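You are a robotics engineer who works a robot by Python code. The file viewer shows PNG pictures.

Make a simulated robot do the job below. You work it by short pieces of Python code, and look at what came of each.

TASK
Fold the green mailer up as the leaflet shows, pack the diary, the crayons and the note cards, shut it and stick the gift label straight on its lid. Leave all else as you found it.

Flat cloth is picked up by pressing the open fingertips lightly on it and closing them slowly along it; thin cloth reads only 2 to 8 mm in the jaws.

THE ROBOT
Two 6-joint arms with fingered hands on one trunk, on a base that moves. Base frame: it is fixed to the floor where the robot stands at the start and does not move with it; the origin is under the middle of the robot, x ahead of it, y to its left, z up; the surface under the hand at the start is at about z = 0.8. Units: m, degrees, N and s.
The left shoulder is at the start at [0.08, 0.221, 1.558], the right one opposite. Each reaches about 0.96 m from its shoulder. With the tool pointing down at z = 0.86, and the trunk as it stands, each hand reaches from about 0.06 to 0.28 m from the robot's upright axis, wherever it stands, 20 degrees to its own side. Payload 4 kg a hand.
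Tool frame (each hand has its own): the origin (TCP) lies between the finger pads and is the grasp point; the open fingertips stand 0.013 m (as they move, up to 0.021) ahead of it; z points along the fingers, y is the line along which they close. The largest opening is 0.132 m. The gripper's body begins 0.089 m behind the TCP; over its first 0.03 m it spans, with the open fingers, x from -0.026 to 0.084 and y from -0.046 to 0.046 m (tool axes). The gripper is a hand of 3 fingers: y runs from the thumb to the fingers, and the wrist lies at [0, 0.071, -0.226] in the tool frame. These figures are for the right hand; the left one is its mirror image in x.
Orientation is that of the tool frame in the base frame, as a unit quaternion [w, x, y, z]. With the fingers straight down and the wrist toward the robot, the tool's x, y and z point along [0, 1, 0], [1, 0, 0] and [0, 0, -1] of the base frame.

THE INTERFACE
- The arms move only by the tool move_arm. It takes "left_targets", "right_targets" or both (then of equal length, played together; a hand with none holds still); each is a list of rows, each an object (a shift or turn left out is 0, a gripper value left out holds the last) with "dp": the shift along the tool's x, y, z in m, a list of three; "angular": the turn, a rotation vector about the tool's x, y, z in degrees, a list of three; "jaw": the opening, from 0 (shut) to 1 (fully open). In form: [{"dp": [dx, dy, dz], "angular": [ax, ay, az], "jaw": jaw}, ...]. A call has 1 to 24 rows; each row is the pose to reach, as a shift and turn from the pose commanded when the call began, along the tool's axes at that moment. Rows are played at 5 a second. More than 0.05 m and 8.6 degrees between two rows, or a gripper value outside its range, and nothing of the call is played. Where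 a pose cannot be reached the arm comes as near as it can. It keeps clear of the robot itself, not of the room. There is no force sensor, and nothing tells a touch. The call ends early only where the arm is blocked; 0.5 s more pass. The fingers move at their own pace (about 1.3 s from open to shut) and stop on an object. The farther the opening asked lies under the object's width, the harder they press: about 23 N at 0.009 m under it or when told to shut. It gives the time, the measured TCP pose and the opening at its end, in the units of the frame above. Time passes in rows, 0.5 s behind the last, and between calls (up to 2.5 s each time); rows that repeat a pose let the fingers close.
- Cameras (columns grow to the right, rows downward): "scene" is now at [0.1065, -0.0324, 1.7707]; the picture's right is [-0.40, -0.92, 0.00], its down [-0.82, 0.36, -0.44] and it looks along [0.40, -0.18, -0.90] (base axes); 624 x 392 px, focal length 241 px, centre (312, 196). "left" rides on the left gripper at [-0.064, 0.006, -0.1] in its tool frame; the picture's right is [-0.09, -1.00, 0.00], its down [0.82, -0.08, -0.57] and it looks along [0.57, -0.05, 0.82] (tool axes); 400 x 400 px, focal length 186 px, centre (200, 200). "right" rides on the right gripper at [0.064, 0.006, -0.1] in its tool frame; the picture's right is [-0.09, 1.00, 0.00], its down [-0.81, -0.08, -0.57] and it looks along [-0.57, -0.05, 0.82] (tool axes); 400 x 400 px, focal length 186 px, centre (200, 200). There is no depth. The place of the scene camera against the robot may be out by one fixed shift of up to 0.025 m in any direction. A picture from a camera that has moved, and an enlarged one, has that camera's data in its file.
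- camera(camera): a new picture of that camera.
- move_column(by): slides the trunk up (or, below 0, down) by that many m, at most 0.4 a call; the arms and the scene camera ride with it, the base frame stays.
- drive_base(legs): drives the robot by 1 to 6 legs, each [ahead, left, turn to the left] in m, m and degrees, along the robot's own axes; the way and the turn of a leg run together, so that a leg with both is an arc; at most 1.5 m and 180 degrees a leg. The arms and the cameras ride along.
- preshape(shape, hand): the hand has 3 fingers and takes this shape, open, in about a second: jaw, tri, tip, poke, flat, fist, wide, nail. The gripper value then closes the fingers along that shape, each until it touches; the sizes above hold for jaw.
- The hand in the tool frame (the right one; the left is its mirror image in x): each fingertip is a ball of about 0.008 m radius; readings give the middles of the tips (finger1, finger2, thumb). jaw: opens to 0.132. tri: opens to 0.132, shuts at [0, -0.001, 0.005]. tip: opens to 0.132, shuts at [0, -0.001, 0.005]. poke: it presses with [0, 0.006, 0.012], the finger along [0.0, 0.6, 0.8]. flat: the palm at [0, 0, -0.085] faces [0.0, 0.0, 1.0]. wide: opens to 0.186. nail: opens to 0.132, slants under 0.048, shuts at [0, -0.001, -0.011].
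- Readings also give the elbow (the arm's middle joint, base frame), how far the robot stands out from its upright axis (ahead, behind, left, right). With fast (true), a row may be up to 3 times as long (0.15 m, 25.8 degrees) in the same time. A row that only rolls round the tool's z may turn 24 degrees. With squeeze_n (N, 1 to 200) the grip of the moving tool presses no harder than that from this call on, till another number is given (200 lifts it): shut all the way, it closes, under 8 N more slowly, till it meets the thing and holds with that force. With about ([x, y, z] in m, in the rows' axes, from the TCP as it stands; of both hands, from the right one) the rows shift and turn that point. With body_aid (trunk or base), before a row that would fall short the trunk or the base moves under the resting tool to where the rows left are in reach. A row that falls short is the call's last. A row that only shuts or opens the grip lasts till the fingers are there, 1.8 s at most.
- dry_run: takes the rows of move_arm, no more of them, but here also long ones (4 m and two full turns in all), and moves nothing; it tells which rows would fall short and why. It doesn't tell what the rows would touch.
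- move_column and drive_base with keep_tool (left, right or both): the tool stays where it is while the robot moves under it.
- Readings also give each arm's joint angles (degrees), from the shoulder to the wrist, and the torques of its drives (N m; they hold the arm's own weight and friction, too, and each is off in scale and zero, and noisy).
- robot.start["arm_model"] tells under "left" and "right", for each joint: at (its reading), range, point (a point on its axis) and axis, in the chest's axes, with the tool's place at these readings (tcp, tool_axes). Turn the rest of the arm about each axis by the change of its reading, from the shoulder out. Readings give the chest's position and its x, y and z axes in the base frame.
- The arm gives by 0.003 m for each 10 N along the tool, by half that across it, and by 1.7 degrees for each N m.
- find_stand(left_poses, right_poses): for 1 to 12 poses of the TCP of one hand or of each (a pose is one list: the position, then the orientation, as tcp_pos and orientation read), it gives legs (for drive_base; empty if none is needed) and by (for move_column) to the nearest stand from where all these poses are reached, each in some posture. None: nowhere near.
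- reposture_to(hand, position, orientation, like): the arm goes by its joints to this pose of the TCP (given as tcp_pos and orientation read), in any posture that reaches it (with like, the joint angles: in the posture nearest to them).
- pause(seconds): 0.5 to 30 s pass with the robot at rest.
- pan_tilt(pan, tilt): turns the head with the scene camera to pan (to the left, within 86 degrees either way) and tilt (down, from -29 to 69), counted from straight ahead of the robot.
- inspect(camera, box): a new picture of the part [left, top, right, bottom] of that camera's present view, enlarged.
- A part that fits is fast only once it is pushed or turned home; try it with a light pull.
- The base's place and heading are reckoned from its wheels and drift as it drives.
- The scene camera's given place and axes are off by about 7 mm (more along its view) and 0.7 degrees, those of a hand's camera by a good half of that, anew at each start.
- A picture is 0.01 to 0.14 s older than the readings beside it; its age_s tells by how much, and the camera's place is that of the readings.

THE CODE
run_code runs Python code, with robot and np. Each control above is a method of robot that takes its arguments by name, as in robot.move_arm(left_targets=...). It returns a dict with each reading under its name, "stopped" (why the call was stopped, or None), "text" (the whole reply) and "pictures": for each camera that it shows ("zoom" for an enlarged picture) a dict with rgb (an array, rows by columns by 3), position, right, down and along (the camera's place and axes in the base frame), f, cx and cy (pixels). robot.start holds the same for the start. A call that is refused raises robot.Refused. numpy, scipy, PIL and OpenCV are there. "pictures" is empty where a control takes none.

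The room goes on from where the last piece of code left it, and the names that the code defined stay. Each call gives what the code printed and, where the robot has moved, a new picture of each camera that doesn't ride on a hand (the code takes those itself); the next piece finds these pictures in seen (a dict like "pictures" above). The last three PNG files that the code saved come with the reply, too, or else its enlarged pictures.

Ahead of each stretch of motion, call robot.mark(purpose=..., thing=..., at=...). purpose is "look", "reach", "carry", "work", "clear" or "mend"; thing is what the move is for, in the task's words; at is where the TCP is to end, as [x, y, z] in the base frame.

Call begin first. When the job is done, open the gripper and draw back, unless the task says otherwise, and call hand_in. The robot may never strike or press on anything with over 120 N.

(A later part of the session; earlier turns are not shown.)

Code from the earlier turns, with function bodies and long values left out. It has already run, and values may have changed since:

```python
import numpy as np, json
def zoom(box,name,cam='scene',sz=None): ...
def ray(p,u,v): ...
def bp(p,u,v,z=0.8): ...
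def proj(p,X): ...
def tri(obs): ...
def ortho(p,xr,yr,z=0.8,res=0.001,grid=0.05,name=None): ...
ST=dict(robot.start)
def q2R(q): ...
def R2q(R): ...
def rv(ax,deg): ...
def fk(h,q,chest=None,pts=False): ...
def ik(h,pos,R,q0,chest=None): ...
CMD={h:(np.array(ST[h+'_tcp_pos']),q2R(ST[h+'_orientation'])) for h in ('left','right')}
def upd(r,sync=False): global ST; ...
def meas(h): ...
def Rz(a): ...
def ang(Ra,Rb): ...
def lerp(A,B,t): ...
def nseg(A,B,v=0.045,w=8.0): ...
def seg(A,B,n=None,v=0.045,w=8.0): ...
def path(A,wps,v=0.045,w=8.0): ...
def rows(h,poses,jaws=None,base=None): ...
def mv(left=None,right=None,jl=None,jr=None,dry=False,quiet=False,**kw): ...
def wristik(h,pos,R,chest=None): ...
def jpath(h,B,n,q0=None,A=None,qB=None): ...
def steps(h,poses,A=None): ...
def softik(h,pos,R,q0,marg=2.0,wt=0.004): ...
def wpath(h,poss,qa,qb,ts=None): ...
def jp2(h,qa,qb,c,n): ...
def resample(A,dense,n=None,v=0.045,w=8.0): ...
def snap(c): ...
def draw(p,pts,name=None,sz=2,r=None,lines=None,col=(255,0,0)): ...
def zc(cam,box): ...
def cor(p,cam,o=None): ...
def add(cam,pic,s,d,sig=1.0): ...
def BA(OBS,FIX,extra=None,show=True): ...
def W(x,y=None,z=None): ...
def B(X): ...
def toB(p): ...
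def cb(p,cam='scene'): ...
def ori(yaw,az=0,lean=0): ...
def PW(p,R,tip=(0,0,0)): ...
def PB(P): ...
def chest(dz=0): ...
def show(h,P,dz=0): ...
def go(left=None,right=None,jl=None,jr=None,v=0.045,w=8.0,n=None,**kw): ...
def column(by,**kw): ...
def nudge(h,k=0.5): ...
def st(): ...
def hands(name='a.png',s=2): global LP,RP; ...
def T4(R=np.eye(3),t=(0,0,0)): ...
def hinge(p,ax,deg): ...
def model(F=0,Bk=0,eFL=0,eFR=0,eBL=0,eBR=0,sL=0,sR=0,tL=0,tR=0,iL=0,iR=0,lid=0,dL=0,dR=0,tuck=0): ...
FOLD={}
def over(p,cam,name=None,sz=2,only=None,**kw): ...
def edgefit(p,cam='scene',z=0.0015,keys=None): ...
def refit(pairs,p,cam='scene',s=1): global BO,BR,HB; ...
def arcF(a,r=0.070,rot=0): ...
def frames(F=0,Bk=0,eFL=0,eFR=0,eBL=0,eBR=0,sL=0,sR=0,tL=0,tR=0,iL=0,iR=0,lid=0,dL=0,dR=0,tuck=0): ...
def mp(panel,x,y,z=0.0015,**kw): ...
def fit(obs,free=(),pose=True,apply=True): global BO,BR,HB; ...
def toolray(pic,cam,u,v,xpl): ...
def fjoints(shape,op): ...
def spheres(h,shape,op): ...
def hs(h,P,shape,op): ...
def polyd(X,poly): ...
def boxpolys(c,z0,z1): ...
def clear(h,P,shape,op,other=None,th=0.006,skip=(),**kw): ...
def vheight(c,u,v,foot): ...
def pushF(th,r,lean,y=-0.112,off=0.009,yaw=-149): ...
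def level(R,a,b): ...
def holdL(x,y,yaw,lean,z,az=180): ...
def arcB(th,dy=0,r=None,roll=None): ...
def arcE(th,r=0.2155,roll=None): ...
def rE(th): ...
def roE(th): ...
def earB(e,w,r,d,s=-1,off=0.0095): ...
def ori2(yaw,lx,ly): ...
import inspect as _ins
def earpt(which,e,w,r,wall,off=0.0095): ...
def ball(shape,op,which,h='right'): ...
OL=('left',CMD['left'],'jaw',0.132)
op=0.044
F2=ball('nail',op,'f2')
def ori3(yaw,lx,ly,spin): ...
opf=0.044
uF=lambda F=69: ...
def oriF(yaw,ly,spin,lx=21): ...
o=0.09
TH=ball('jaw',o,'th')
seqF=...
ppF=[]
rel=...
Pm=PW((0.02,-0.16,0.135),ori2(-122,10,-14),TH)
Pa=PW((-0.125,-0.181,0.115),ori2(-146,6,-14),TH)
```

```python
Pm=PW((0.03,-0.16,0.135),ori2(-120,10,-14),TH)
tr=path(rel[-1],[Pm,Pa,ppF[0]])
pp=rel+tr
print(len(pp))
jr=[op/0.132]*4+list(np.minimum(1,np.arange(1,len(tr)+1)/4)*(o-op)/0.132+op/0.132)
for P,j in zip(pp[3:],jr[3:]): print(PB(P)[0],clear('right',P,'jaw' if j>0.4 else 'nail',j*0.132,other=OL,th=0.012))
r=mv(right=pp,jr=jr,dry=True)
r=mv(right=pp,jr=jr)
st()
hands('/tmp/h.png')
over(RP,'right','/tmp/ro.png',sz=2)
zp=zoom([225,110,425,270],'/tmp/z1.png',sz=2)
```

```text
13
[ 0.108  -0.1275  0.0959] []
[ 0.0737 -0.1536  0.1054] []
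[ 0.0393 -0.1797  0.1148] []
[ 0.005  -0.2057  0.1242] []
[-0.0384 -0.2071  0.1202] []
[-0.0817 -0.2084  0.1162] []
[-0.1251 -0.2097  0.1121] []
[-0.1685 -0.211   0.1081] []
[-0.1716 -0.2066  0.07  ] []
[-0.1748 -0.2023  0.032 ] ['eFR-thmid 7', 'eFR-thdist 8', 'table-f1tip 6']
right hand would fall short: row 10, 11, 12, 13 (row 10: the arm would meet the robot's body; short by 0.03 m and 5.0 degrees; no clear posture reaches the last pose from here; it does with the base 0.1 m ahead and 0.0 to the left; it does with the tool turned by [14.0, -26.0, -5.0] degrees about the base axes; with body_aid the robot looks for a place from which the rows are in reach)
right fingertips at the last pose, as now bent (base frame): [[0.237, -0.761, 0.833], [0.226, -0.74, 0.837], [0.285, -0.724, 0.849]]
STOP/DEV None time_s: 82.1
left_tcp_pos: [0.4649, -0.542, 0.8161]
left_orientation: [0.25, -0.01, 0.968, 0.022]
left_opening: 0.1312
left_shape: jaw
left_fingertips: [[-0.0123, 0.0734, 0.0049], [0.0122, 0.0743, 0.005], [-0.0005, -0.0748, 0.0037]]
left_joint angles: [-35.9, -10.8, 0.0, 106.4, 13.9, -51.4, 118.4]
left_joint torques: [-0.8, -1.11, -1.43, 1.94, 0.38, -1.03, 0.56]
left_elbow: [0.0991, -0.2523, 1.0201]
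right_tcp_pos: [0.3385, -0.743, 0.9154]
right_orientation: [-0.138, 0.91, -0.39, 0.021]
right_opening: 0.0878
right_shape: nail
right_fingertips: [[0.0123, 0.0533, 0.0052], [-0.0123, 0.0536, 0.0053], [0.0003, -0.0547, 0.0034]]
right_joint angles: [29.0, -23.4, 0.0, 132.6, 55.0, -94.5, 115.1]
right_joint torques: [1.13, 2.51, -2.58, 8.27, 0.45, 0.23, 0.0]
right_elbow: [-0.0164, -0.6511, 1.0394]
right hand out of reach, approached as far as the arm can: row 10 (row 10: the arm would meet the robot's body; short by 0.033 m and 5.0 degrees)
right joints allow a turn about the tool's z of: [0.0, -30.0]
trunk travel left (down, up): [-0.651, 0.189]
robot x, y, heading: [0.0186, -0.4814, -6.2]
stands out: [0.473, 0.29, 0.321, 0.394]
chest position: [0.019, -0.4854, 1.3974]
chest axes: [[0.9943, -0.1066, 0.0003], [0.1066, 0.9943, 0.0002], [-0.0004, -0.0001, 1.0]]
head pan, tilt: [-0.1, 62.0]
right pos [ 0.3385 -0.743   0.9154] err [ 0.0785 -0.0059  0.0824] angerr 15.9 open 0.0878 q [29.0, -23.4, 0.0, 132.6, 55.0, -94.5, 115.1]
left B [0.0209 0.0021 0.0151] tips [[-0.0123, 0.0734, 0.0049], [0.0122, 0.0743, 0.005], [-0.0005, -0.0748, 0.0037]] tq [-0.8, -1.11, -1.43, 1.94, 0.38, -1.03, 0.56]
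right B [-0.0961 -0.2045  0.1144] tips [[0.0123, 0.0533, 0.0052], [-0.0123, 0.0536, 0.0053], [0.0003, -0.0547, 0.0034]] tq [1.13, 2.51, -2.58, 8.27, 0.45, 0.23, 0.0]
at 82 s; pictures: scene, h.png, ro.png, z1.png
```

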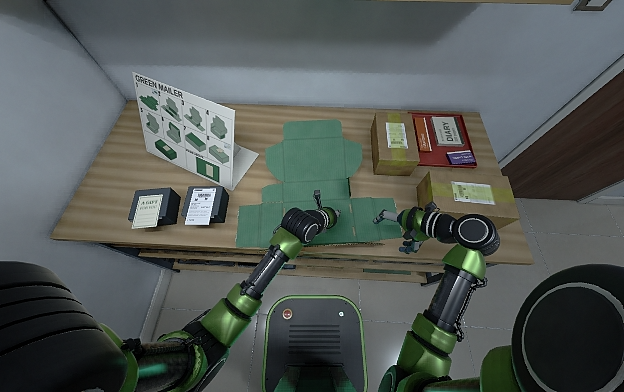

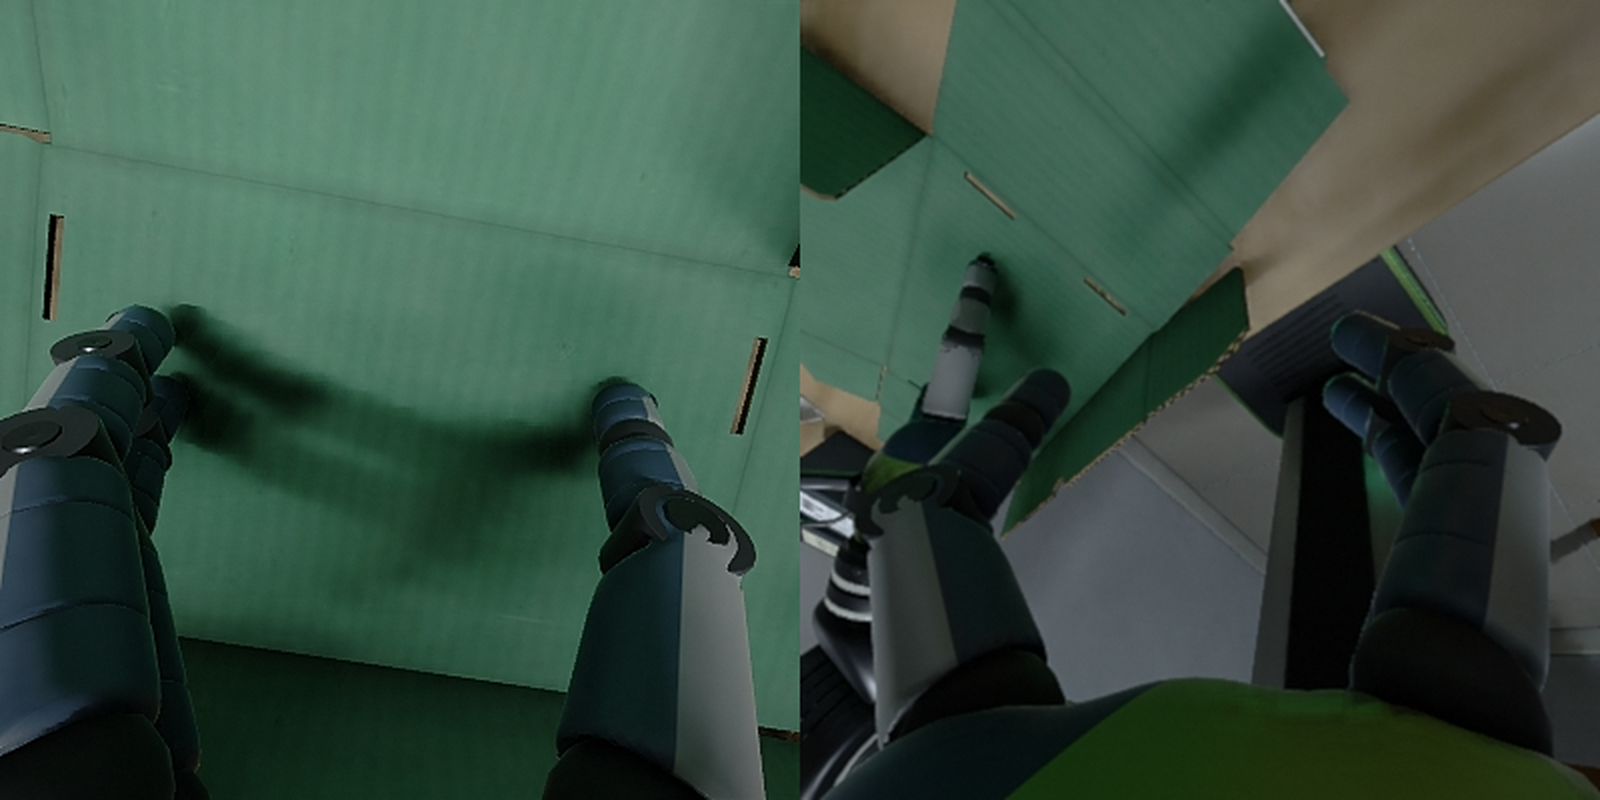

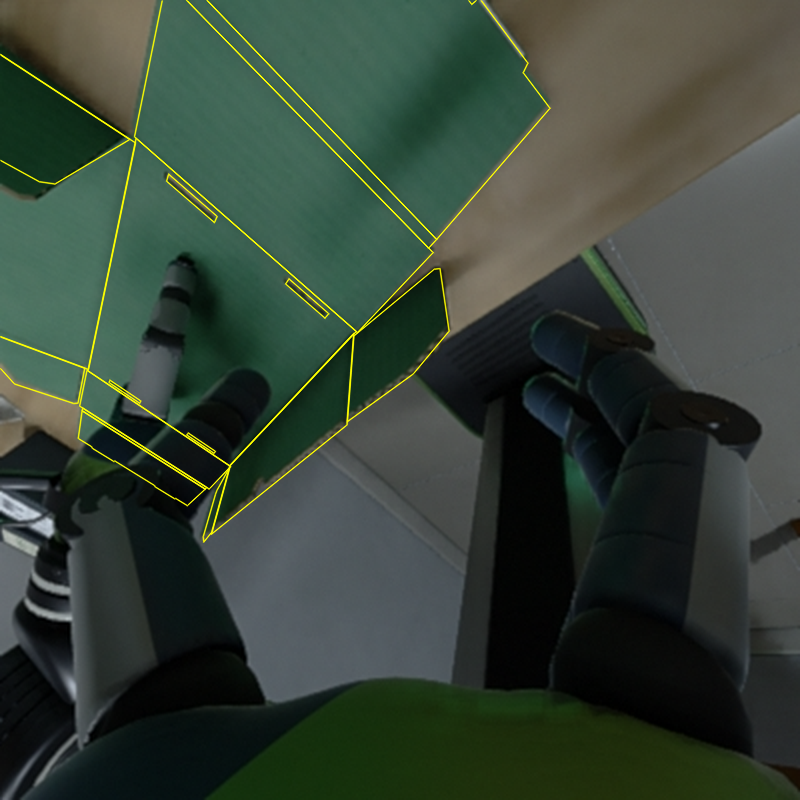

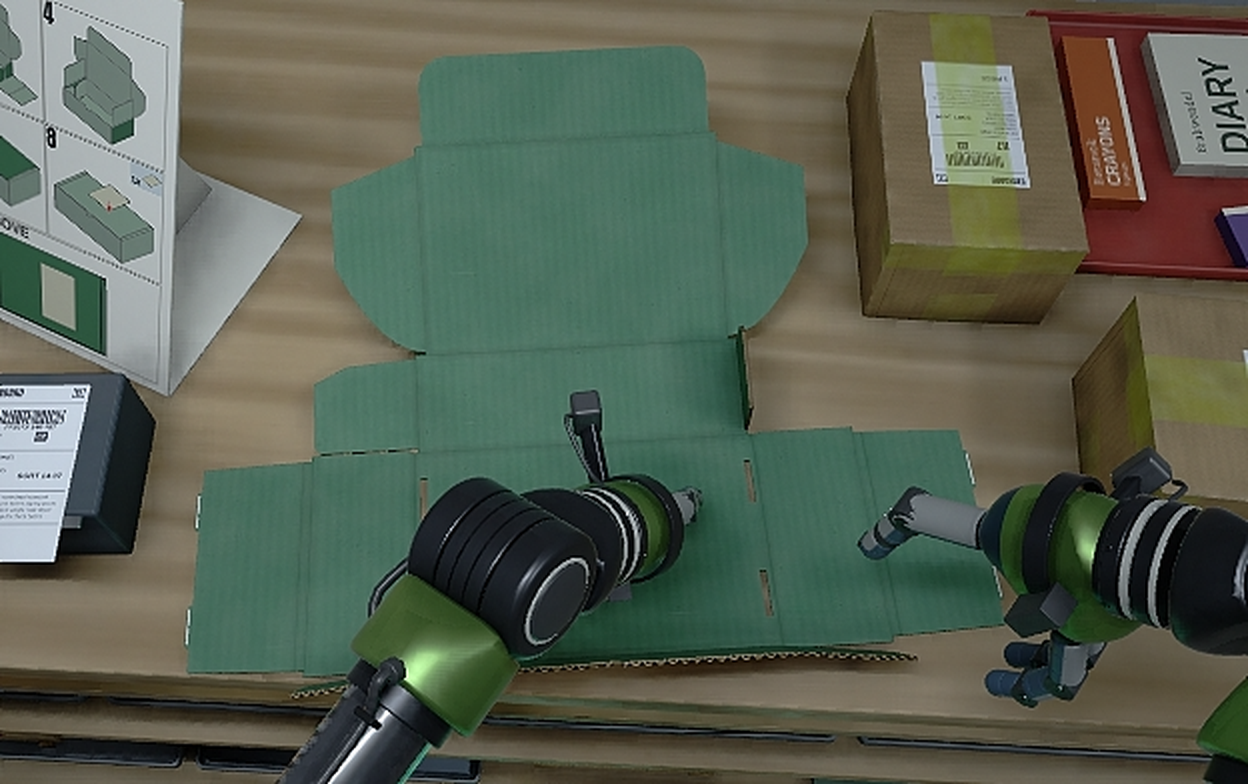

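```python
FOLD.update(eBR=95)
print(PB(CMD['right'])[0],PB(meas('right'))[0])
def okrun(left=None,right=None,jl=None,jr=None,**kw):
    import io,contextlib
    buf=io.StringIO()
    with contextlib.redirect_stdout(buf): mv(left=left,right=right,jl=jl,jr=jr,dry=True)
    t=buf.getvalue()
    ok='fall short' not in t
    if not ok: print('DRY FAIL',t[:600])
    return ok
def run(left=None,right=None,jl=None,jr=None,**kw):
    if not okrun(left,right,jl,jr): raise RuntimeError('not reachable')
    return mv(left=left,right=right,jl=jl,jr=jr,**kw)
o=0.088; TH=ball('jaw',o,'th')
seqF=[(-24,0.050,0.06,6,-152,8),(0,0.050,0.06,6,-152,8),(30,0.051,0.06,4,-152,7),(60,0.052,0.06,-2,-153,6),(90,0.052,0.058,-9,-154,6),(120,0.051,0.057,-16,-155,6),(146,0.05,0.056,-21,-156,6),(166,0.05,0.056,-23,-156,6)]
ppF=[]
for e,w,r_,ly,yaw,lx in seqF:
    P=PW(earpt('FR',e,w,r_,69),ori2(yaw,lx,ly),TH); ppF.append(P)
    print(e,clear('right',P,'jaw',o,other=OL,th=0.006,eFR=max(e,-6)))
    show('right',P,0)
Pa=PW((-0.128,-0.178,0.105),ori2(-150,8,4),TH)
tr=path(CMD['right'],[Pa,ppF[0]])
for P in tr: print(PB(P)[0],clear('right',P,'jaw',o,other=OL,th=0.012))
print(okrun(right=tr+ppF[1:]))
```

```text
[-0.1748 -0.2023  0.032 ] [-0.0961 -0.2045  0.1144]
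-24 []
right [-0.1768 -0.198   0.0369] [[9, -46, 133, 28, -50, 125], [9, -46, 133, -152, 50, -55]]
0 ['eFR-thmid -6', 'eFR-thdist -5', 'eFR-thtip 2']
right [-0.1548 -0.2071  0.0453] [[11, -42, 133, 28, -55, 126], [11, -42, 133, -152, 55, -54]]
30 ['eFR-thdist -6', 'eFR-thmid -3', 'eFR-thtip 2']
right [-0.1258 -0.204   0.0575] [[10, -36, 133, 27, -61, 131], [10, -36, 133, -153, 61, -49]]
60 ['eFR-thdist -3', 'eFR-thtip 2', 'eFR-thmid 2']
right [-0.1026 -0.1853  0.0658] [[9, -31, 132, 30, -65, 136], [9, -31, 132, -150, 65, -44]]
90 ['eFR-thtip 2', 'eFR-thdist 2']
right [-0.0926 -0.1561  0.0668] [[8, -30, 130, 35, -64, 140], [8, -30, 130, -145, 64, -40]]
120 ['eFR-thtip 1', 'eFR-thdist 5']
right [-0.096  -0.1255  0.0618] [[6, -31, 128, 41, -62, 141], [6, -31, 128, -139, 62, -39]]
146 ['eFR-thtip 1', 'eFR-thdist 5', 'HAND thmid-palm 34']
right [-0.1098 -0.1037  0.0539] [[5, -33, 127, 46, -58, 141], [5, -33, 127, -134, 58, -39]]
166 ['eFR-thtip 1', 'eFR-thdist 5', 'HAND thmid-block 33']
right [-0.125  -0.0927  0.0472] [[4, -35, 126, 49, -56, 139], [4, -35, 126, -131, 56, -41]]
[-0.1744 -0.2027  0.0565] ['eFR-thtip 10', 'eFR-thdist 10']
[-0.174  -0.2032  0.081 ] []
[-0.1735 -0.2036  0.1055] []
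[-0.1752 -0.2008  0.0712] ['eFR-thtip 11']
[-0.1768 -0.198   0.0369] ['eFR-thmid 8', 'eFR-thdist 9']
DRY FAIL right hand would fall short: row 1, 2, 3, 4, 5, 6, 7 (row 1: the arm would meet the robot's body; short by 0.021 m and 5.0 degrees; another posture of the arm reaches the last pose; with body_aid the robot looks for a place from which the rows are in reach)
right fingertips at the last pose, as now bent (base frame): [[0.332, -0.664, 0.905], [0.317, -0.646, 0.91], [0.406, -0.595, 0.942]]

False
at 82 s; pictures: scene
```

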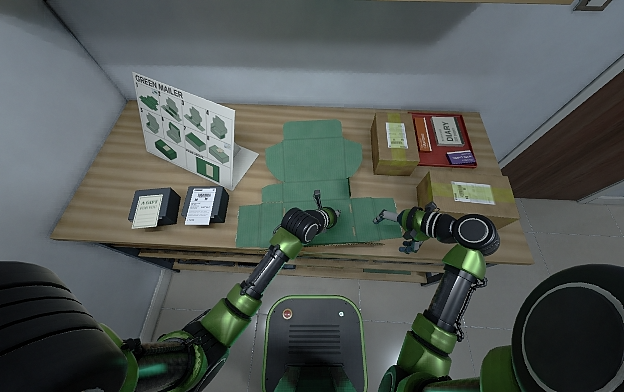

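```python
CMD['right']=meas('right')
Pa0=PW((-0.085,-0.176,0.125),ori2(-143,8,-2),TH)
tr=path(CMD['right'],[Pa0,Pa,ppF[0]])
for P in tr: print(PB(P)[0],clear('right',P,'jaw',o,other=OL,th=0.012)); show('right',P)
print(okrun(right=tr+ppF[1:]))
```

```text
[-0.1114 -0.206   0.1187] []
right [-0.1114 -0.206   0.1187] [[26, -27, 137, 48, -89, 117], [26, -27, 137, -132, 89, -63]]
[-0.1267 -0.2074  0.1231] []
right [-0.1267 -0.2074  0.1231] [[22, -32, 141, 40, -83, 121], [22, -32, 141, -140, 83, -59]]
[-0.1501 -0.2055  0.1143] []
right [-0.1501 -0.2055  0.1143] [[20, -39, 143, 36, -75, 121], [20, -39, 143, -144, 75, -59]]
[-0.1735 -0.2036  0.1055] []
right [-0.1735 -0.2036  0.1055] [[17, -45, 144, 32, -66, 123], [17, -45, 144, -148, 66, -57]]
[-0.1752 -0.2008  0.0712] ['eFR-thtip 11']
right [-0.1752 -0.2008  0.0712] [[13, -46, 139, 30, -58, 123], [13, -46, 139, -150, 58, -57]]
[-0.1768 -0.198   0.0369] ['eFR-thmid 8', 'eFR-thdist 9']
right [-0.1768 -0.198   0.0369] [[9, -46, 133, 28, -50, 125], [9, -46, 133, -152, 50, -55]]
DRY FAIL right hand would fall short: row 1, 2, 3, 4, 5, 6, 7, 8, 9, 10, 11, 12, 13 (row 1: the arm would meet the robot's body; short by 0.015 m and 7.0 degrees; another posture of the arm reaches the last pose; with body_aid the robot looks for a place from which the rows are in reach)
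right fingertips at the last pose, as now bent (base frame): [[0.274, -0.659, 0.825], [0.264, -0.638, 0.833], [0.366, -0.613, 0.857]]

False
at 82 s; pictures: scene
```

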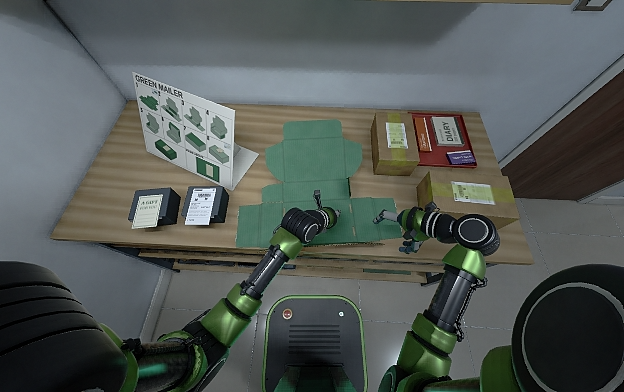

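```python
seqF=[(-26,0.050,0.06,11,-152,3),(0,0.050,0.06,11,-152,3),(30,0.051,0.06,8,-152,3),(60,0.052,0.06,1,-153,3),(90,0.052,0.058,-7,-154,4),(120,0.051,0.057,-14,-155,5),(146,0.05,0.056,-19,-156,6),(166,0.05,0.056,-21,-156,6)]
ppF=[]
for e,w,r_,ly,yaw,lx in seqF:
    P=PW(earpt('FR',e,w,r_,69),ori2(yaw,lx,ly),TH); ppF.append(P)
    print(e,clear('right',P,'jaw',o,other=OL,th=0.004,eFR=max(e,-6)))
Pa0=PW((-0.075,-0.174,0.118),ori2(-142,2,2),TH)
Pa=PW((-0.131,-0.176,0.098),ori2(-150,2,10),TH)
tr=path(CMD['right'],[Pa0,Pa,ppF[0]])
for P in tr: print(PB(P)[0],clear('right',P,'jaw',o,other=OL,th=0.012)); show('right',P)
print(okrun(right=tr+ppF[1:]))
```

```text
-26 []
0 ['eFR-thmid -10', 'eFR-thdist -9', 'eFR-thtip 2']
30 ['eFR-thdist -7', 'eFR-thmid -4', 'eFR-thtip 2']
60 ['eFR-thdist -4', 'eFR-thmid 1', 'eFR-thtip 2']
90 ['eFR-thtip 1', 'eFR-thdist 2']
120 ['eFR-thtip 1']
146 ['eFR-thtip 1', 'HAND thmid-palm 34']
166 ['eFR-thtip 1', 'HAND thmid-block 32']
[-0.1028 -0.205   0.1172] []
right [-0.1028 -0.205   0.1172] [[25, -24, 135, 48, -91, 119], [25, -24, 135, -132, 91, -61]]
[-0.1095 -0.2054  0.1199] []
right [-0.1095 -0.2054  0.1199] [[19, -26, 138, 39, -88, 124], [19, -26, 138, -141, 88, -56]]
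[-0.1162 -0.2058  0.1227] []
right [-0.1162 -0.2058  0.1227] [[13, -27, 140, 31, -86, 130], [13, -27, 140, -149, 86, -50]]
[-0.1463 -0.2033  0.1143] []
right [-0.1463 -0.2033  0.1143] [[9, -34, 143, 24, -78, 133], [9, -34, 143, -156, 78, -47]]
[-0.1763 -0.2007  0.1059] []
right [-0.1763 -0.2007  0.1059] [[2, -42, 145, 15, -68, 140]]
[-0.1773 -0.1984  0.0741] []
right [-0.1773 -0.1984  0.0741] [[-1, -43, 140, 13, -61, 142]]
[-0.1783 -0.1961  0.0423] ['eFR-thmid 9', 'eFR-thdist 10']
right [-0.1783 -0.1961  0.0423] [[-4, -43, 134, 11, -54, 145]]
DRY FAIL right hand would fall short: row 1, 2, 3, 4, 5, 6, 7, 8, 9, 10, 11, 12, 13, 14 (row 1: the arm would meet the robot's body; short by 0.006 m and 5.0 degrees; another posture of the arm reaches the last pose; with body_aid the robot looks for a place from which the rows are in reach)
right fingertips at the last pose, as now bent (base frame): [[0.274, -0.659, 0.827], [0.264, -0.638, 0.834], [0.366, -0.613, 0.857]]

False
at 82 s; pictures: scene
```

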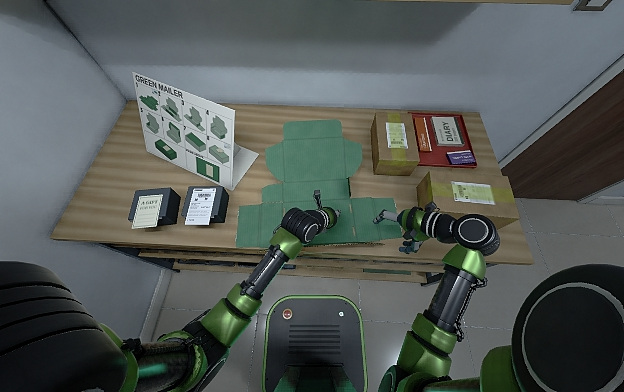

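```python
import io,contextlib
def dry(left=None,right=None):
    buf=io.StringIO()
    with contextlib.redirect_stdout(buf): mv(left=left,right=right,dry=True)
    return buf.getvalue().split('\n')[0][:150]
p0,R0=PB(CMD['right'])
for nm,dp,dR in [('+x',(0.02,0,0),np.eye(3)),('-x',(-0.02,0,0),np.eye(3)),('+y',(0,0.02,0),np.eye(3)),('-y',(0,-0.02,0),np.eye(3)),('+z',(0,0,0.02),np.eye(3)),('-z',(0,0,-0.02),np.eye(3)),('in',(0,0,0),rv([-1,0,0],8)),('out',(0,0,0),rv([1,0,0],8)),('away',(0,0,0),rv([0,1,0],8)),('yaw-',(0,0,0),Rz(-8)),('yaw+',(0,0,0),Rz(8))]:
    P=PW(p0+np.array(dp),dR@R0)
    s=wristik('right',P[0],P[1],chest(0))
    print(nm,np.round(s[0]).astype(int).tolist() if s else None,dry(right=[P]))
print(robot.start['arm_model']['right'])
```

```text
+x [27, -20, 0, 130, 54, -93, 117] every row is in reach
-x [32, -26, 0, 133, 56, -96, 113] right hand would fall short: row 1 (row 1: the arm would meet the robot's body; short by 0.018 m and 0.0 degrees; the last pose is in reach with the t
+y [25, -24, 0, 133, 54, -91, 117] right hand would fall short: row 1 (row 1: the arm would meet the robot's body; short by 0.017 m and 0.0 degrees; the last pose is in reach with the t
-y [33, -21, 0, 130, 56, -98, 113] every row is in reach
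+z [29, -22, 0, 134, 55, -97, 118] every row is in reach
-z [29, -23, 0, 129, 55, -92, 112] right hand would fall short: row 1 (row 1: the arm would meet the robot's body; short by 0.009 m and 0.0 degrees; another posture of the arm reaches t
in [23, -25, 0, 135, 46, -90, 115] right hand would fall short: row 1 (row 1: the arm would meet the robot's body; short by 0.001 m and 7.0 degrees; the last pose is in reach with the t
out [34, -21, 0, 127, 63, -98, 116] every row is in reach
away [26, -18, 0, 130, 51, -99, 124] every row is in reach
yaw- [28, -26, 0, 134, 52, -87, 119] right hand would fall short: row 1 (row 1: the arm would meet the robot's body; short by 0.001 m and 8.0 degrees; the last pose is in reach with the t
yaw+ [29, -20, 0, 129, 57, -101, 112] every row is in reach
{'at': [0.01, 38.82, 0.0, 37.19, 0.0, -115.88, 0.0], 'range': [[-107.0, 107.0], [-66.0, 124.0], [0.0, 0.0], [2.0, 147.0], [-164.0, 164.0], [-115.0, 115.0], [-172.0, 172.0]], 'point': [[0.0744, -0.2193, 0.1042], [0.0747, -0.2194, 0.0006], [0.1455, -0.2195, -0.0868], [0.3403, -0.2197, -0.2669], [0.4375, -0.2198, -0.3298], [0.6634, -0.2198, -0.3853], [0.6187, -0.2199, -0.4391]], 'axis': [[0.0034, -0.0009, -1.0], [-0.0001, -1.0, 0.0009], [0.0, 0.0, 0.0], [-0.0001, -1.0, 0.0009], [0.9712, -0.0003, -0.2385], [-0.0001, -1.0, 0.001], [-0.6385, -0.0007, -0.7696]], 'slides': [False, False, False, False, False, False, False], 'tcp': [0.5939, -0.22, -0.6113], 'tool_axes': [[0.0001, 1.0, -0.001], [1.0, -0.0001, 0.0056], [0.0056, -0.001, -1.0]]}
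at 82 s; pictures: scene
```

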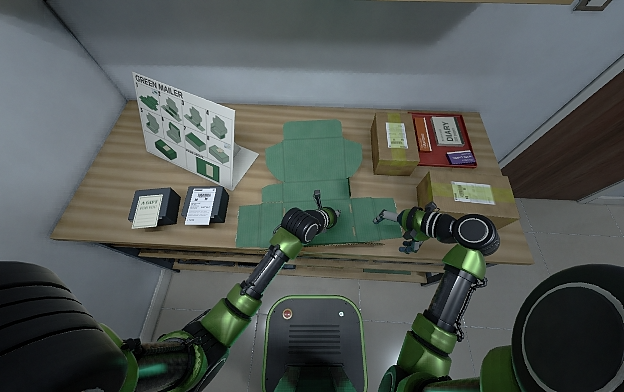

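```python
o=0.10; TH=ball('jaw',o,'th')
seqF=[(-24,0.050,0.06,-8,-102,7),(0,0.050,0.06,-8,-102,8),(30,0.051,0.06,-8,-102,10),(60,0.052,0.06,-10,-102,11),(90,0.052,0.058,-13,-102,11),(120,0.051,0.057,-16,-102,10),(146,0.05,0.056,-18,-102,8),(166,0.05,0.056,-19,-102,6)]
ppF=[]
for e,w,r_,ly,yaw,lx in seqF:
    P=PW(earpt('FR',e,w,r_,69),ori2(yaw,lx,ly),TH); ppF.append(P)
    print(e,clear('right',P,'jaw',o,other=OL,th=0.006,eFR=max(e,-6))); show('right',P)
Pa=PW((-0.128,-0.176,0.100),ori2(-106,5,-9),TH)
tr=path(CMD['right'],[Pa,ppF[0]])
for P in tr: print(PB(P)[0],clear('right',P,'jaw',o,other=OL,th=0.012)); show('right',P)
print(okrun(right=tr+ppF[1:]))
```

```text
-24 []
right [-0.1419 -0.2311  0.0314] [[35, -23, 120, 49, -112, 74], [35, -23, 120, -131, 112, -106]]
0 ['eFR-thdist -3', 'eFR-thmid -1', 'eFR-thtip 2']
right [-0.1198 -0.2402  0.0397] [[34, -20, 119, 50, -112, 76], [34, -20, 119, -130, 112, -104]]
30 ['eFR-thdist -2', 'eFR-thtip 2', 'eFR-thmid 2']
right [-0.0908 -0.2369  0.0514] [[31, -17, 119, 52, -109, 79], [31, -17, 119, -128, 109, -101]]
60 ['eFR-thdist 1', 'eFR-thtip 2', 'eFR-thmid 5']
right [-0.067  -0.2183  0.0593] [[26, -15, 118, 54, -106, 83], [26, -15, 118, -126, 106, -97]]
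90 ['eFR-thtip 2', 'eFR-thdist 3']
right [-0.0563 -0.1892  0.0603] [[22, -15, 117, 57, -103, 86], [22, -15, 117, -123, 103, -94]]
120 ['eFR-thtip 1', 'eFR-thdist 4']
right [-0.0593 -0.1589  0.0552] [[18, -16, 116, 59, -100, 88], [18, -16, 116, -121, 100, -92]]
146 ['eFR-thtip 1', 'eFR-thdist 4', 'HAND thmid-palm 35']
right [-0.073  -0.1377  0.0474] [[16, -18, 115, 60, -99, 89], [16, -18, 115, -120, 99, -91]]
166 ['eFR-thtip 1', 'eFR-thdist 4', 'HAND thmid-block 32']
right [-0.0887 -0.1265  0.0409] [[15, -20, 115, 60, -98, 90], [15, -20, 115, -120, 98, -90]]
[-0.108  -0.2114  0.1095] []
right [-0.108  -0.2114  0.1095] [[31, -22, 131, 56, -101, 108], [31, -22, 131, -124, 101, -72]]
[-0.1199 -0.2182  0.1046] []
right [-0.1199 -0.2182  0.1046] [[33, -22, 130, 56, -107, 102], [33, -22, 130, -124, 107, -78]]
[-0.1317 -0.225   0.0997] []
right [-0.1317 -0.225   0.0997] [[34, -21, 130, 55, -112, 95], [34, -22, 130, -125, 112, -85]]
[-0.1436 -0.2318  0.0948] []
right [-0.1436 -0.2318  0.0948] []
[-0.1428 -0.2315  0.0631] ['eFR-thtip 10']
right [-0.1428 -0.2315  0.0631] [[35, -22, 125, 51, -115, 81], [35, -22, 125, -129, 115, -99]]
[-0.1419 -0.2311  0.0314] ['eFR-thmid 11', 'table-f2tip 8']
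right [-0.1419 -0.2311  0.0314] [[35, -23, 120, 49, -112, 74], [35, -23, 120, -131, 112, -106]]
DRY FAIL right hand would fall short: row 4 (row 4: joint 5 at its end (1 is at the shoulder); short by 0.006 m and 3.0 degrees; another posture of the arm reaches the last pose; with body_aid the robot looks for a place from which the rows are in reach)
right fingertips at the last pose, as now bent (base frame): [[0.352, -0.718, 0.819], [0.329, -0.712, 0.818], [0.364, -0.617, 0.855]]

False
at 82 s; pictures: scene
```

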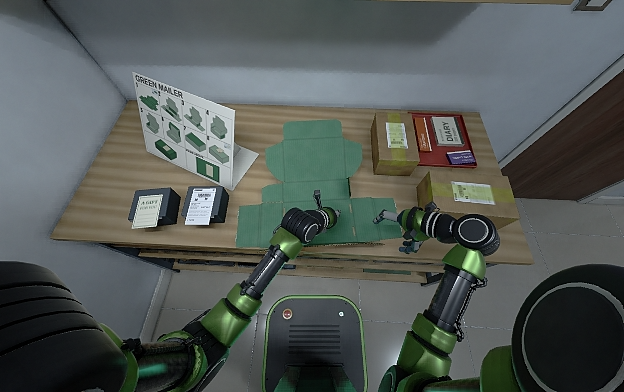

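```python
seqF=[(-14,0.051,0.06,-5,-104,5),(5,0.050,0.06,-7,-103,8),(32,0.051,0.06,-8,-102,10),(60,0.052,0.06,-10,-102,11),(90,0.052,0.058,-13,-102,11),(120,0.051,0.057,-16,-102,10),(146,0.05,0.056,-18,-102,8),(165,0.05,0.056,-19,-102,6)]
ppF=[PW(earpt('FR',e,w,r_,69),ori2(yaw,lx,ly),TH) for e,w,r_,ly,yaw,lx in seqF]
Pa0=PW((-0.100,-0.178,0.098),ori2(-116,4,-7),TH)
Pa=PW((-0.129,-0.178,0.080),ori2(-107,3,-4),TH)
tr=path(CMD['right'],[Pa0,Pa,ppF[0]])
for P in tr: print(PB(P)[0],clear('right',P,'jaw',o,other=OL,th=0.012)); show('right',P)
print(okrun(right=tr+ppF[1:]))
```

```text
[-0.1058 -0.2131  0.1079] []
right [-0.1058 -0.2131  0.1079] [[30, -22, 131, 54, -100, 110], [30, -22, 131, -126, 100, -70]]
[-0.1155 -0.2217  0.1014] []
right [-0.1155 -0.2217  0.1014] [[31, -21, 130, 53, -104, 104], [31, -21, 130, -127, 104, -76]]
[-0.1253 -0.2304  0.0948] []
right [-0.1253 -0.2304  0.0948] [[31, -21, 130, 51, -109, 98], [31, -21, 130, -129, 109, -82]]
[-0.1356 -0.232   0.0875] []
right [-0.1356 -0.232   0.0875] [[32, -22, 130, 49, -111, 93], [32, -22, 130, -131, 111, -87]]
[-0.146  -0.2337  0.0802] []
right [-0.146  -0.2337  0.0802] [[32, -23, 130, 47, -113, 88], [32, -23, 130, -133, 113, -92]]
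[-0.1359 -0.2357  0.039 ] ['eFR-thmid 2', 'eFR-thdist 3', 'eFR-thtip 10']
right [-0.1359 -0.2357  0.039 ] [[32, -22, 122, 47, -110, 79], [32, -22, 122, -133, 110, -101]]
True
at 82 s; pictures: scene
```

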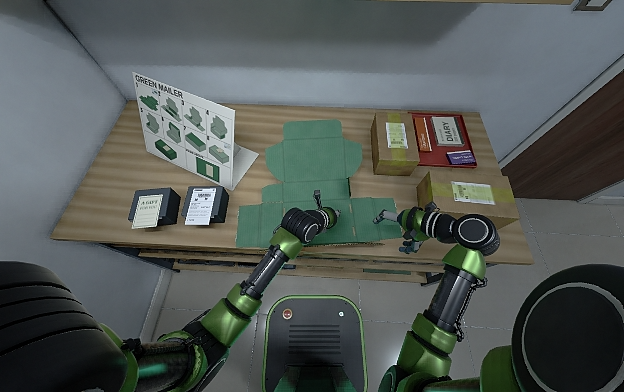

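```python
robot.mark(purpose='reach',thing='right front ear of the green mailer',at=[float(v) for v in ppF[0][0]])
r=run(right=tr[:-1],jr=o/0.132)
hands('/tmp/h.png'); over(RP,'right','/tmp/ro0.png',sz=2)
robot.mark(purpose='work',thing='fold in the right front ear',at=[float(v) for v in ppF[-1][0]])
r=run(right=ppF)
st()
hands('/tmp/h.png')
over(RP,'right','/tmp/ro.png',sz=2,eFR=165)
```

```text
right pos [ 0.2889 -0.7708  0.8787] err [ 0.0016 -0.001  -0.0025] angerr 0.2 open 0.0976 q [31.9, -23.5, 0.0, 129.9, 47.1, -113.1, 87.7]
right pos [ 0.3504 -0.6668  0.8396] err [ 0.0001 -0.0009 -0.0026] angerr 0.3 open 0.0997 q [14.7, -20.2, 0.0, 115.9, 60.2, -97.7, 89.7]
left B [0.021  0.0021 0.015 ] tips [[-0.0123, 0.0734, 0.0049], [0.0116, 0.0745, 0.0059], [-0.0002, -0.0752, 0.0024]] tq [-1.02, -0.24, -0.85, 2.32, 0.37, -1.24, 0.65]
right B [-0.0878 -0.1279  0.0386] tips [[0.0127, 0.0577, 0.0051], [-0.0126, 0.0583, 0.0057], [0.0001, -0.0594, 0.0039]] tq [1.16, 2.63, -2.86, 8.85, 0.66, -0.16, -0.03]
at 86 s; pictures: scene, ro0.png, h.png, ro.png
```

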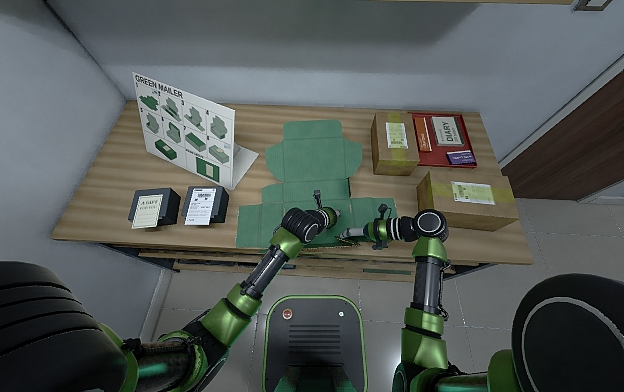

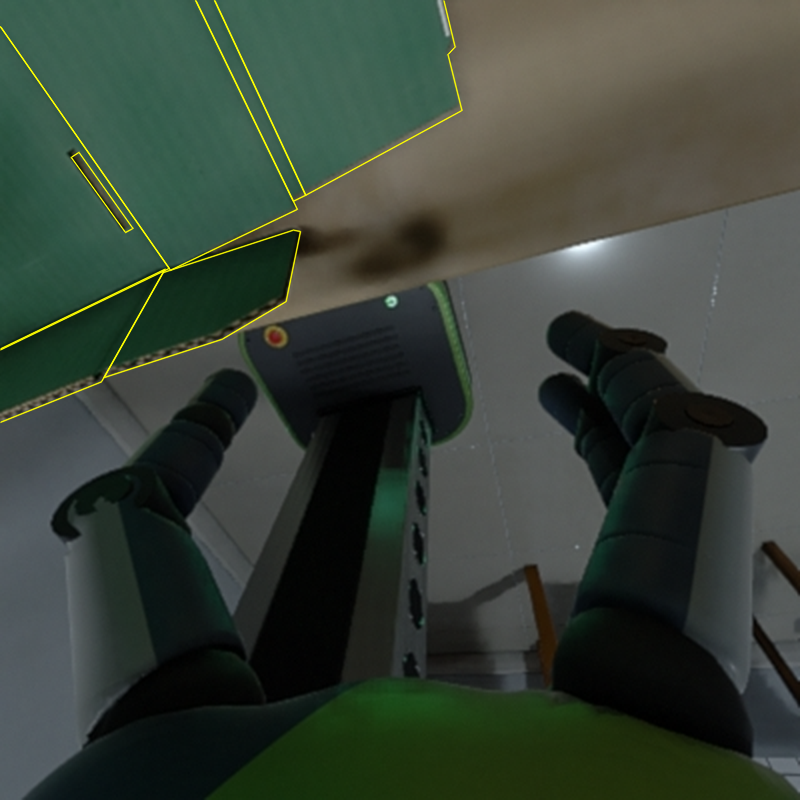

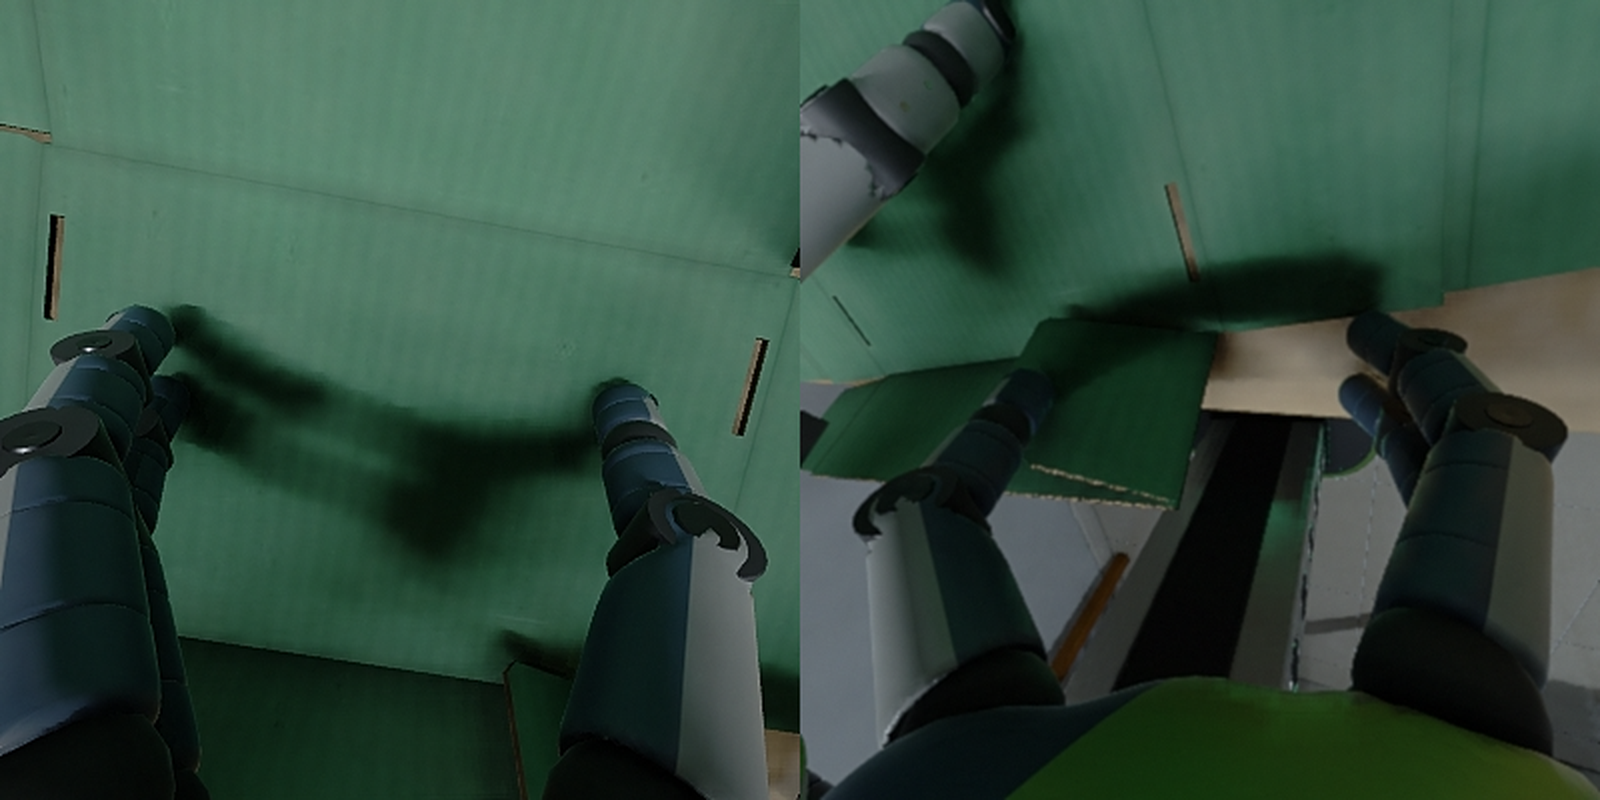

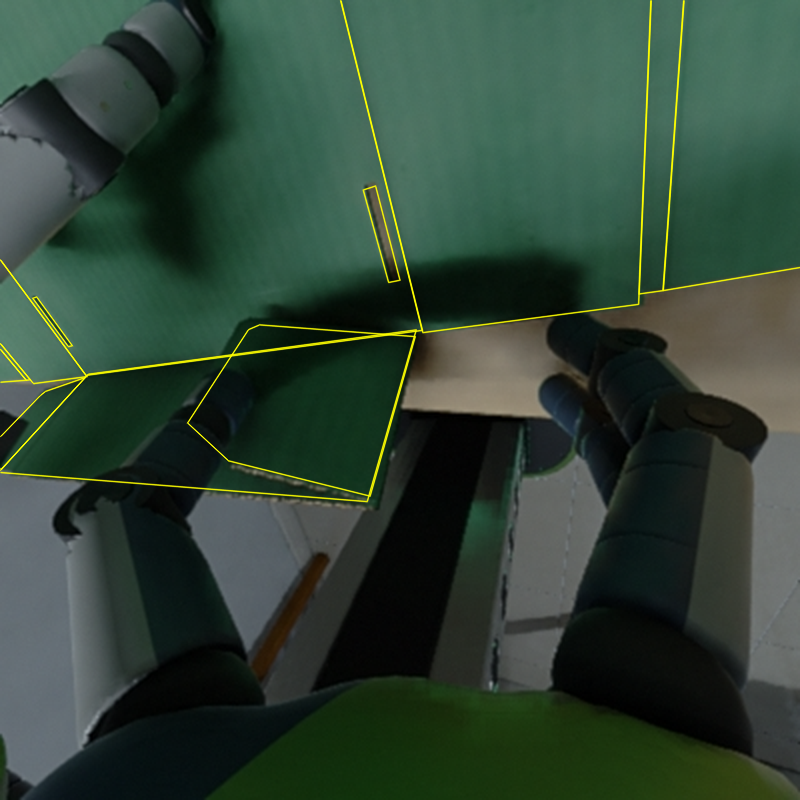

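```python
FOLD.update(eFR=90)
My=np.diag([1,-1,1.]); Mx=np.diag([-1,1,1.])
def mir(P):
    p,R=PB(P); return PW(My@p,My@R@Mx)
HR=mir(holdL(0.012,0.012,96,29,0.003))
print(PB(HR)[0], PB(HR)[1].round(3))
for k in ('f1','f2','th'): print(k, PB(HR)[0]+PB(HR)[1]@ball('jaw',0.132,k))
def up(P,d): 
    p,R=PB(P); return PW(p+np.array(d),R)
TH=ball('jaw',0.10,'th')
rw=[PW((-0.052,-0.082,0.068),ori2(-101,10,-15),TH),PW((-0.028,-0.085,0.104),ori2(-100,16,-9),TH),PW((-0.02,-0.03,0.118),ori2(-98,23,-3),TH),up(HR,(-0.015,0,0.085)),up(HR,(-0.002,0,0.018))]
rr=path(CMD['right'],rw)
# left: mirrored entry
L0=CMD['left']
LPa0=mir(PW((-0.095,-0.178,0.104),ori2(-108,8,-5),TH)); LPa=mir(PW((-0.129,-0.178,0.080),ori2(-104,3,-4),TH))
lw=[up(L0,(-0.005,0.005,0.045)),up(L0,(-0.02,0.05,0.10)),PW((-0.05,0.15,0.115),ori2(101,17,2)),LPa0,LPa]
ll=path(L0,lw)
print(len(rr),len(ll))
n=max(len(rr),len(ll))
def pad(a,n): return a+[a[-1]]*(n-len(a))
rr2=resample(CMD['right'],rr,n=n); ll2=resample(L0,ll,n=n)
for a,b in zip(ll2,rr2):
    print(PB(a)[0],PB(b)[0],clear('left',a,'jaw',0.12,other=('right',b,'jaw',0.12),th=0.008),clear('right',b,'jaw',0.12,th=0.008))
print(okrun(left=ll2,right=rr2))
LF=[mir(P) for P in ppF]
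for P in [LPa]+LF: show('left',P)
```

```text
[ 0.0151 -0.0125  0.0098] [[ 0.877 -0.091  0.472]
 [-0.059 -0.995 -0.082]
 [ 0.477  0.044 -0.878]]
f1 [ 0.0212 -0.0872  0.0144]
f2 [ 0.0002 -0.0858  0.003 ]
th [0.0242 0.0607 0.0022]
9 11
[0.0183 0.0066 0.0431] [-0.0667 -0.136   0.0532] ['HAND thprox-thtip 35'] []
[0.0125 0.0215 0.0714] [-0.0513 -0.1399  0.0729] ['HAND thprox-thdist 32'] []
[0.0056 0.0423 0.0969] [-0.0379 -0.142   0.0952] ['HAND thmid-thtip 39'] []
[-0.0058  0.0676  0.1106] [-0.0331 -0.1198  0.1053] ['HAND thmid-thtip 39'] []
[-0.0217  0.0972  0.1122] [-0.0293 -0.095   0.1141] [] []
[-0.0376  0.1269  0.1138] [-0.0219 -0.0708  0.1118] [] []
[-0.0545  0.1559  0.1141] [-0.0128 -0.0468  0.1048] [] ['eFR-f2tip 6']
[-0.0746  0.1826  0.1098] [-0.0038 -0.0228  0.0978] [] []
[-0.0947  0.2094  0.1055] [ 0.003  -0.0125  0.08  ] [] []
[-0.1155  0.2335  0.0997] [ 0.008  -0.0125  0.0539] [] []
[-0.1431  0.2345  0.0803] [ 0.0131 -0.0125  0.0278] [] []
DRY FAIL left hand would fall short: row 9, 10, 11 (row 9: the arm would meet the robot's body; short by 0.012 m and 1.0 degrees; no clear posture reaches the last pose from here; it does with the base 0.071 m ahead and 0.071 to the left; it does with the tool turned by [-3.0, 15.0, -1.0] degrees about the base axes; with body_aid the robot looks for a place from which the rows are in reach)
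left fingertips at the last pose, as now bent (base frame): [[0.308, -0.228, 0.87], [0.285, -0.232, 0.869], [0.325, -0.375, 0.884]]
right fingertips at the last pose, as now bent (base frame): [[0.463, -0.617, 0.83
False
left [-0.1431  0.2345  0.0803] [[25, -32, 135, 46, -103, 93], [25, -32, 135, -134, 103, -87]]
left [-0.1359  0.2357  0.039 ] [[26, -32, 128, 46, -98, 86], [26, -32, 128, -134, 98, -94]]
left [-0.116   0.2406  0.0424] [[29, -29, 126, 49, -100, 83], [29, -29, 126, -131, 100, -97]]
left [-0.089   0.2361  0.0521] [[26, -26, 125, 51, -99, 84], [26, -26, 125, -129, 99, -96]]
left [-0.067   0.2183  0.0593] [[22, -24, 124, 53, -96, 88], [22, -24, 124, -127, 96, -92]]
left [-0.0563  0.1892  0.0603] [[17, -23, 123, 55, -92, 91], [17, -23, 123, -125, 92, -89]]
left [-0.0593  0.1589  0.0552] [[12, -23, 121, 57, -88, 93], [12, -23, 121, -123, 88, -87]]
left [-0.073   0.1377  0.0474] [[8, -24, 120, 58, -85, 95], [8, -24, 120, -122, 85, -85]]
left [-0.0879  0.1269  0.0412] [[7, -26, 120, 59, -84, 96], [7, -26, 120, -121, 84, -84]]
at 86 s; pictures: scene
```

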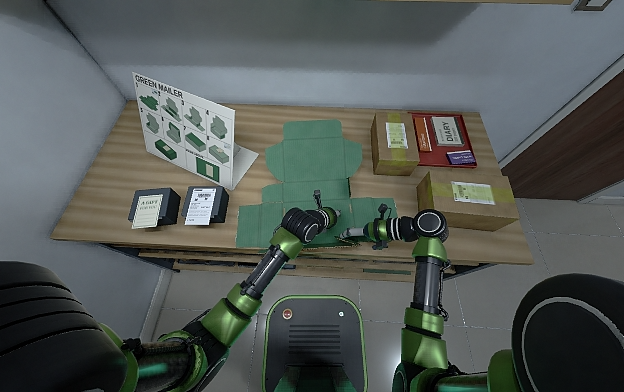

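```python
def qsol(h,P,dz=0):
    s=wristik(h,P[0],P[1],chest(dz))
    s=[q for q in s if q[5]<0]
    return np.array(s[0]) if s else None
for (e,w,r_,ly,yaw,lx) in [(-14,0.051,0.06,5,94,-5),(5,0.050,0.06,7,94,-2),(32,0.051,0.06,8,94,2),(60,0.052,0.06,10,94,5),(90,0.052,0.058,13,94,6),(120,0.051,0.057,16,94,6),(146,0.05,0.056,18,94,5),(165,0.05,0.056,19,94,3)]:
    P=PW(earpt('FL',e,w,r_,69),ori2(yaw,lx,ly),TH)
    print(e,np.round(qsol('left',P)),clear('left',P,'jaw',0.10,other=('right',HR,'jaw',0.132),th=0.006,eFL=max(e,-7)))
for p,yaw,lx,ly in [((-0.095,0.178,0.104),98,0,5),((-0.129,0.178,0.080),97,-6,2)]:
    P=PW(p,ori2(yaw,lx,ly),TH); print(qsol('left',P))
```

```text
-14 [  21.  -22.    0.  122.   45. -111.   91.] ['eFL-thmid -2', 'eFL-thdist -1']
5 [  24.  -20.    0.  121.   48. -111.   89.] ['eFL-thdist -6', 'eFL-thmid -3', 'eFL-thtip 2']
32 [  23.  -19.    0.  121.   50. -109.   89.] ['eFL-thdist -3', 'eFL-thmid 1', 'eFL-thtip 2']
60 [  20.  -18.    0.  121.   52. -105.   89.] ['eFL-thdist 0', 'eFL-thtip 2', 'eFL-thmid 5']
90 [  15.  -17.    0.  120.   55. -101.   91.] ['eFL-thtip 2', 'eFL-thdist 3']
120 [ 11. -18.   0. 118.  57. -96.  92.] ['eFL-thtip 1', 'eFL-thdist 4']
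146 [  8. -20.   0. 118.  58. -93.  93.] ['eFL-thtip 1', 'eFL-thdist 5', 'HAND thmid-palm 40']
165 [  7. -22.   0. 117.  59. -92.  94.] ['eFL-thtip 1', 'eFL-thdist 4', 'HAND thmid-block 39']
[  20.9575  -20.682     0.      132.0923   48.5492 -112.1782   99.8539]
[  18.8177  -23.2005    0.      131.0514   44.2107 -113.5074  100.4386]
at 86 s; pictures: none, as the robot has not moved
```

```python
seqL=[(-17,0.053,0.06,4,94,-5.5),(5,0.050,0.06,7,94,-2),(32,0.051,0.06,8,94,2),(60,0.052,0.06,10,94,5),(90,0.052,0.058,13,94,6),(120,0.051,0.057,16,94,6),(146,0.05,0.056,18,94,5),(166,0.05,0.056,19,94,2)]
LF=[PW(earpt('FL',e,w,r_,69),ori2(yaw,lx,ly),TH) for e,w,r_,ly,yaw,lx in seqL]
LPa0=PW((-0.092,0.178,0.104),ori2(98,0,4),TH); LPa=PW((-0.127,0.178,0.080),ori2(96,-6.5,2),TH)
lw=[up(L0,(-0.005,0.005,0.045)),up(L0,(-0.02,0.05,0.10)),PW((-0.04,0.15,0.118),ori2(98,14,2)),LPa0,LPa]
ll=path(L0,lw)
rw=[PW((-0.052,-0.082,0.068),ori2(-101,10,-15),TH),PW((-0.028,-0.085,0.108),ori2(-100,16,-9),TH),PW((-0.02,-0.02,0.122),ori2(-98,23,-3),TH),up(HR,(-0.015,0,0.085)),up(HR,(-0.002,0,0.018))]
rr=path(CMD['right'],rw)
n=max(len(rr),len(ll))
rr2=resample(CMD['right'],rr,n=n)+[HR]; ll2=resample(L0,ll,n=n); ll2=ll2+[ll2[-1]]
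jl=list(np.linspace(1,0.10/0.132,len(ll2))); jl=[1,1]+list(np.linspace(1,0.10/0.132,5))+[0.10/0.132]*(len(ll2)-7)
jr=[0.10/0.132]*5+list(np.linspace(0.10/0.132,1,4))+[1]*(len(rr2)-9)
for a,b,x,y in zip(ll2,rr2,jl,jr):
    print(PB(a)[0],PB(b)[0],clear('left',a,'jaw',x*0.132,other=('right',b,'jaw',y*0.132),th=0.008),clear('right',b,'jaw',y*0.132,th=0.008))
print(okrun(left=ll2+LF,right=pad(rr2,len(ll2)+len(LF))))
```

```text
[0.0183 0.0066 0.043 ] [-0.0663 -0.1361  0.0534] ['HAND thprox-thmid 39'] []
[0.0126 0.0213 0.0711] [-0.0514 -0.1398  0.0743] ['HAND thprox-thmid 36'] []
[0.0057 0.0421 0.0966] [-0.0385 -0.1419  0.0979] [] []
[-0.0043  0.0676  0.1111] [-0.0337 -0.1204  0.1079] [] []
[-0.0176  0.0983  0.1136] [-0.0304 -0.0947  0.1156] [] []
[-0.0309  0.129   0.1162] [-0.0248 -0.0699  0.1176] [] []
[-0.046   0.1586  0.1167] [-0.0147 -0.0466  0.1084] [] []
[-0.0651  0.1858  0.1126] [-0.0046 -0.0234  0.0992] [] []
[-0.0842  0.2131  0.1084] [ 0.0028 -0.0125  0.0808] [] []
[-0.1049  0.2357  0.1018] [ 0.008  -0.0125  0.0543] [] []
[-0.1327  0.2358  0.0837] [ 0.0131 -0.0125  0.0278] [] []
[-0.1327  0.2358  0.0837] [ 0.0151 -0.0125  0.0098] [] ['base-thtip -8', 'base-f2tip -7', 'base-thdist 0', 'table-thtip -6']
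DRY FAIL left hand would fall short: row 11, 12, 13 (row 11: the arm would meet the robot's body; short by 0.004 m and 1.0 degrees; another posture of the arm reaches the last pose; with body_aid the robot looks for a place from which the rows are in reach)
left fingertips at the last pose, as now bent (base frame): [[0.378, -0.344, 0.814], [0.354, -0.343, 0.813], [0.368, -0.483, 0.864]]
right fingertips at the last pose, as now bent (base frame): [[0.465, -0.617, 0.813], [0.444, -0.616, 0.802], [0.471, -0.5, 0.803]]

False
at 86 s; pictures: scene
```

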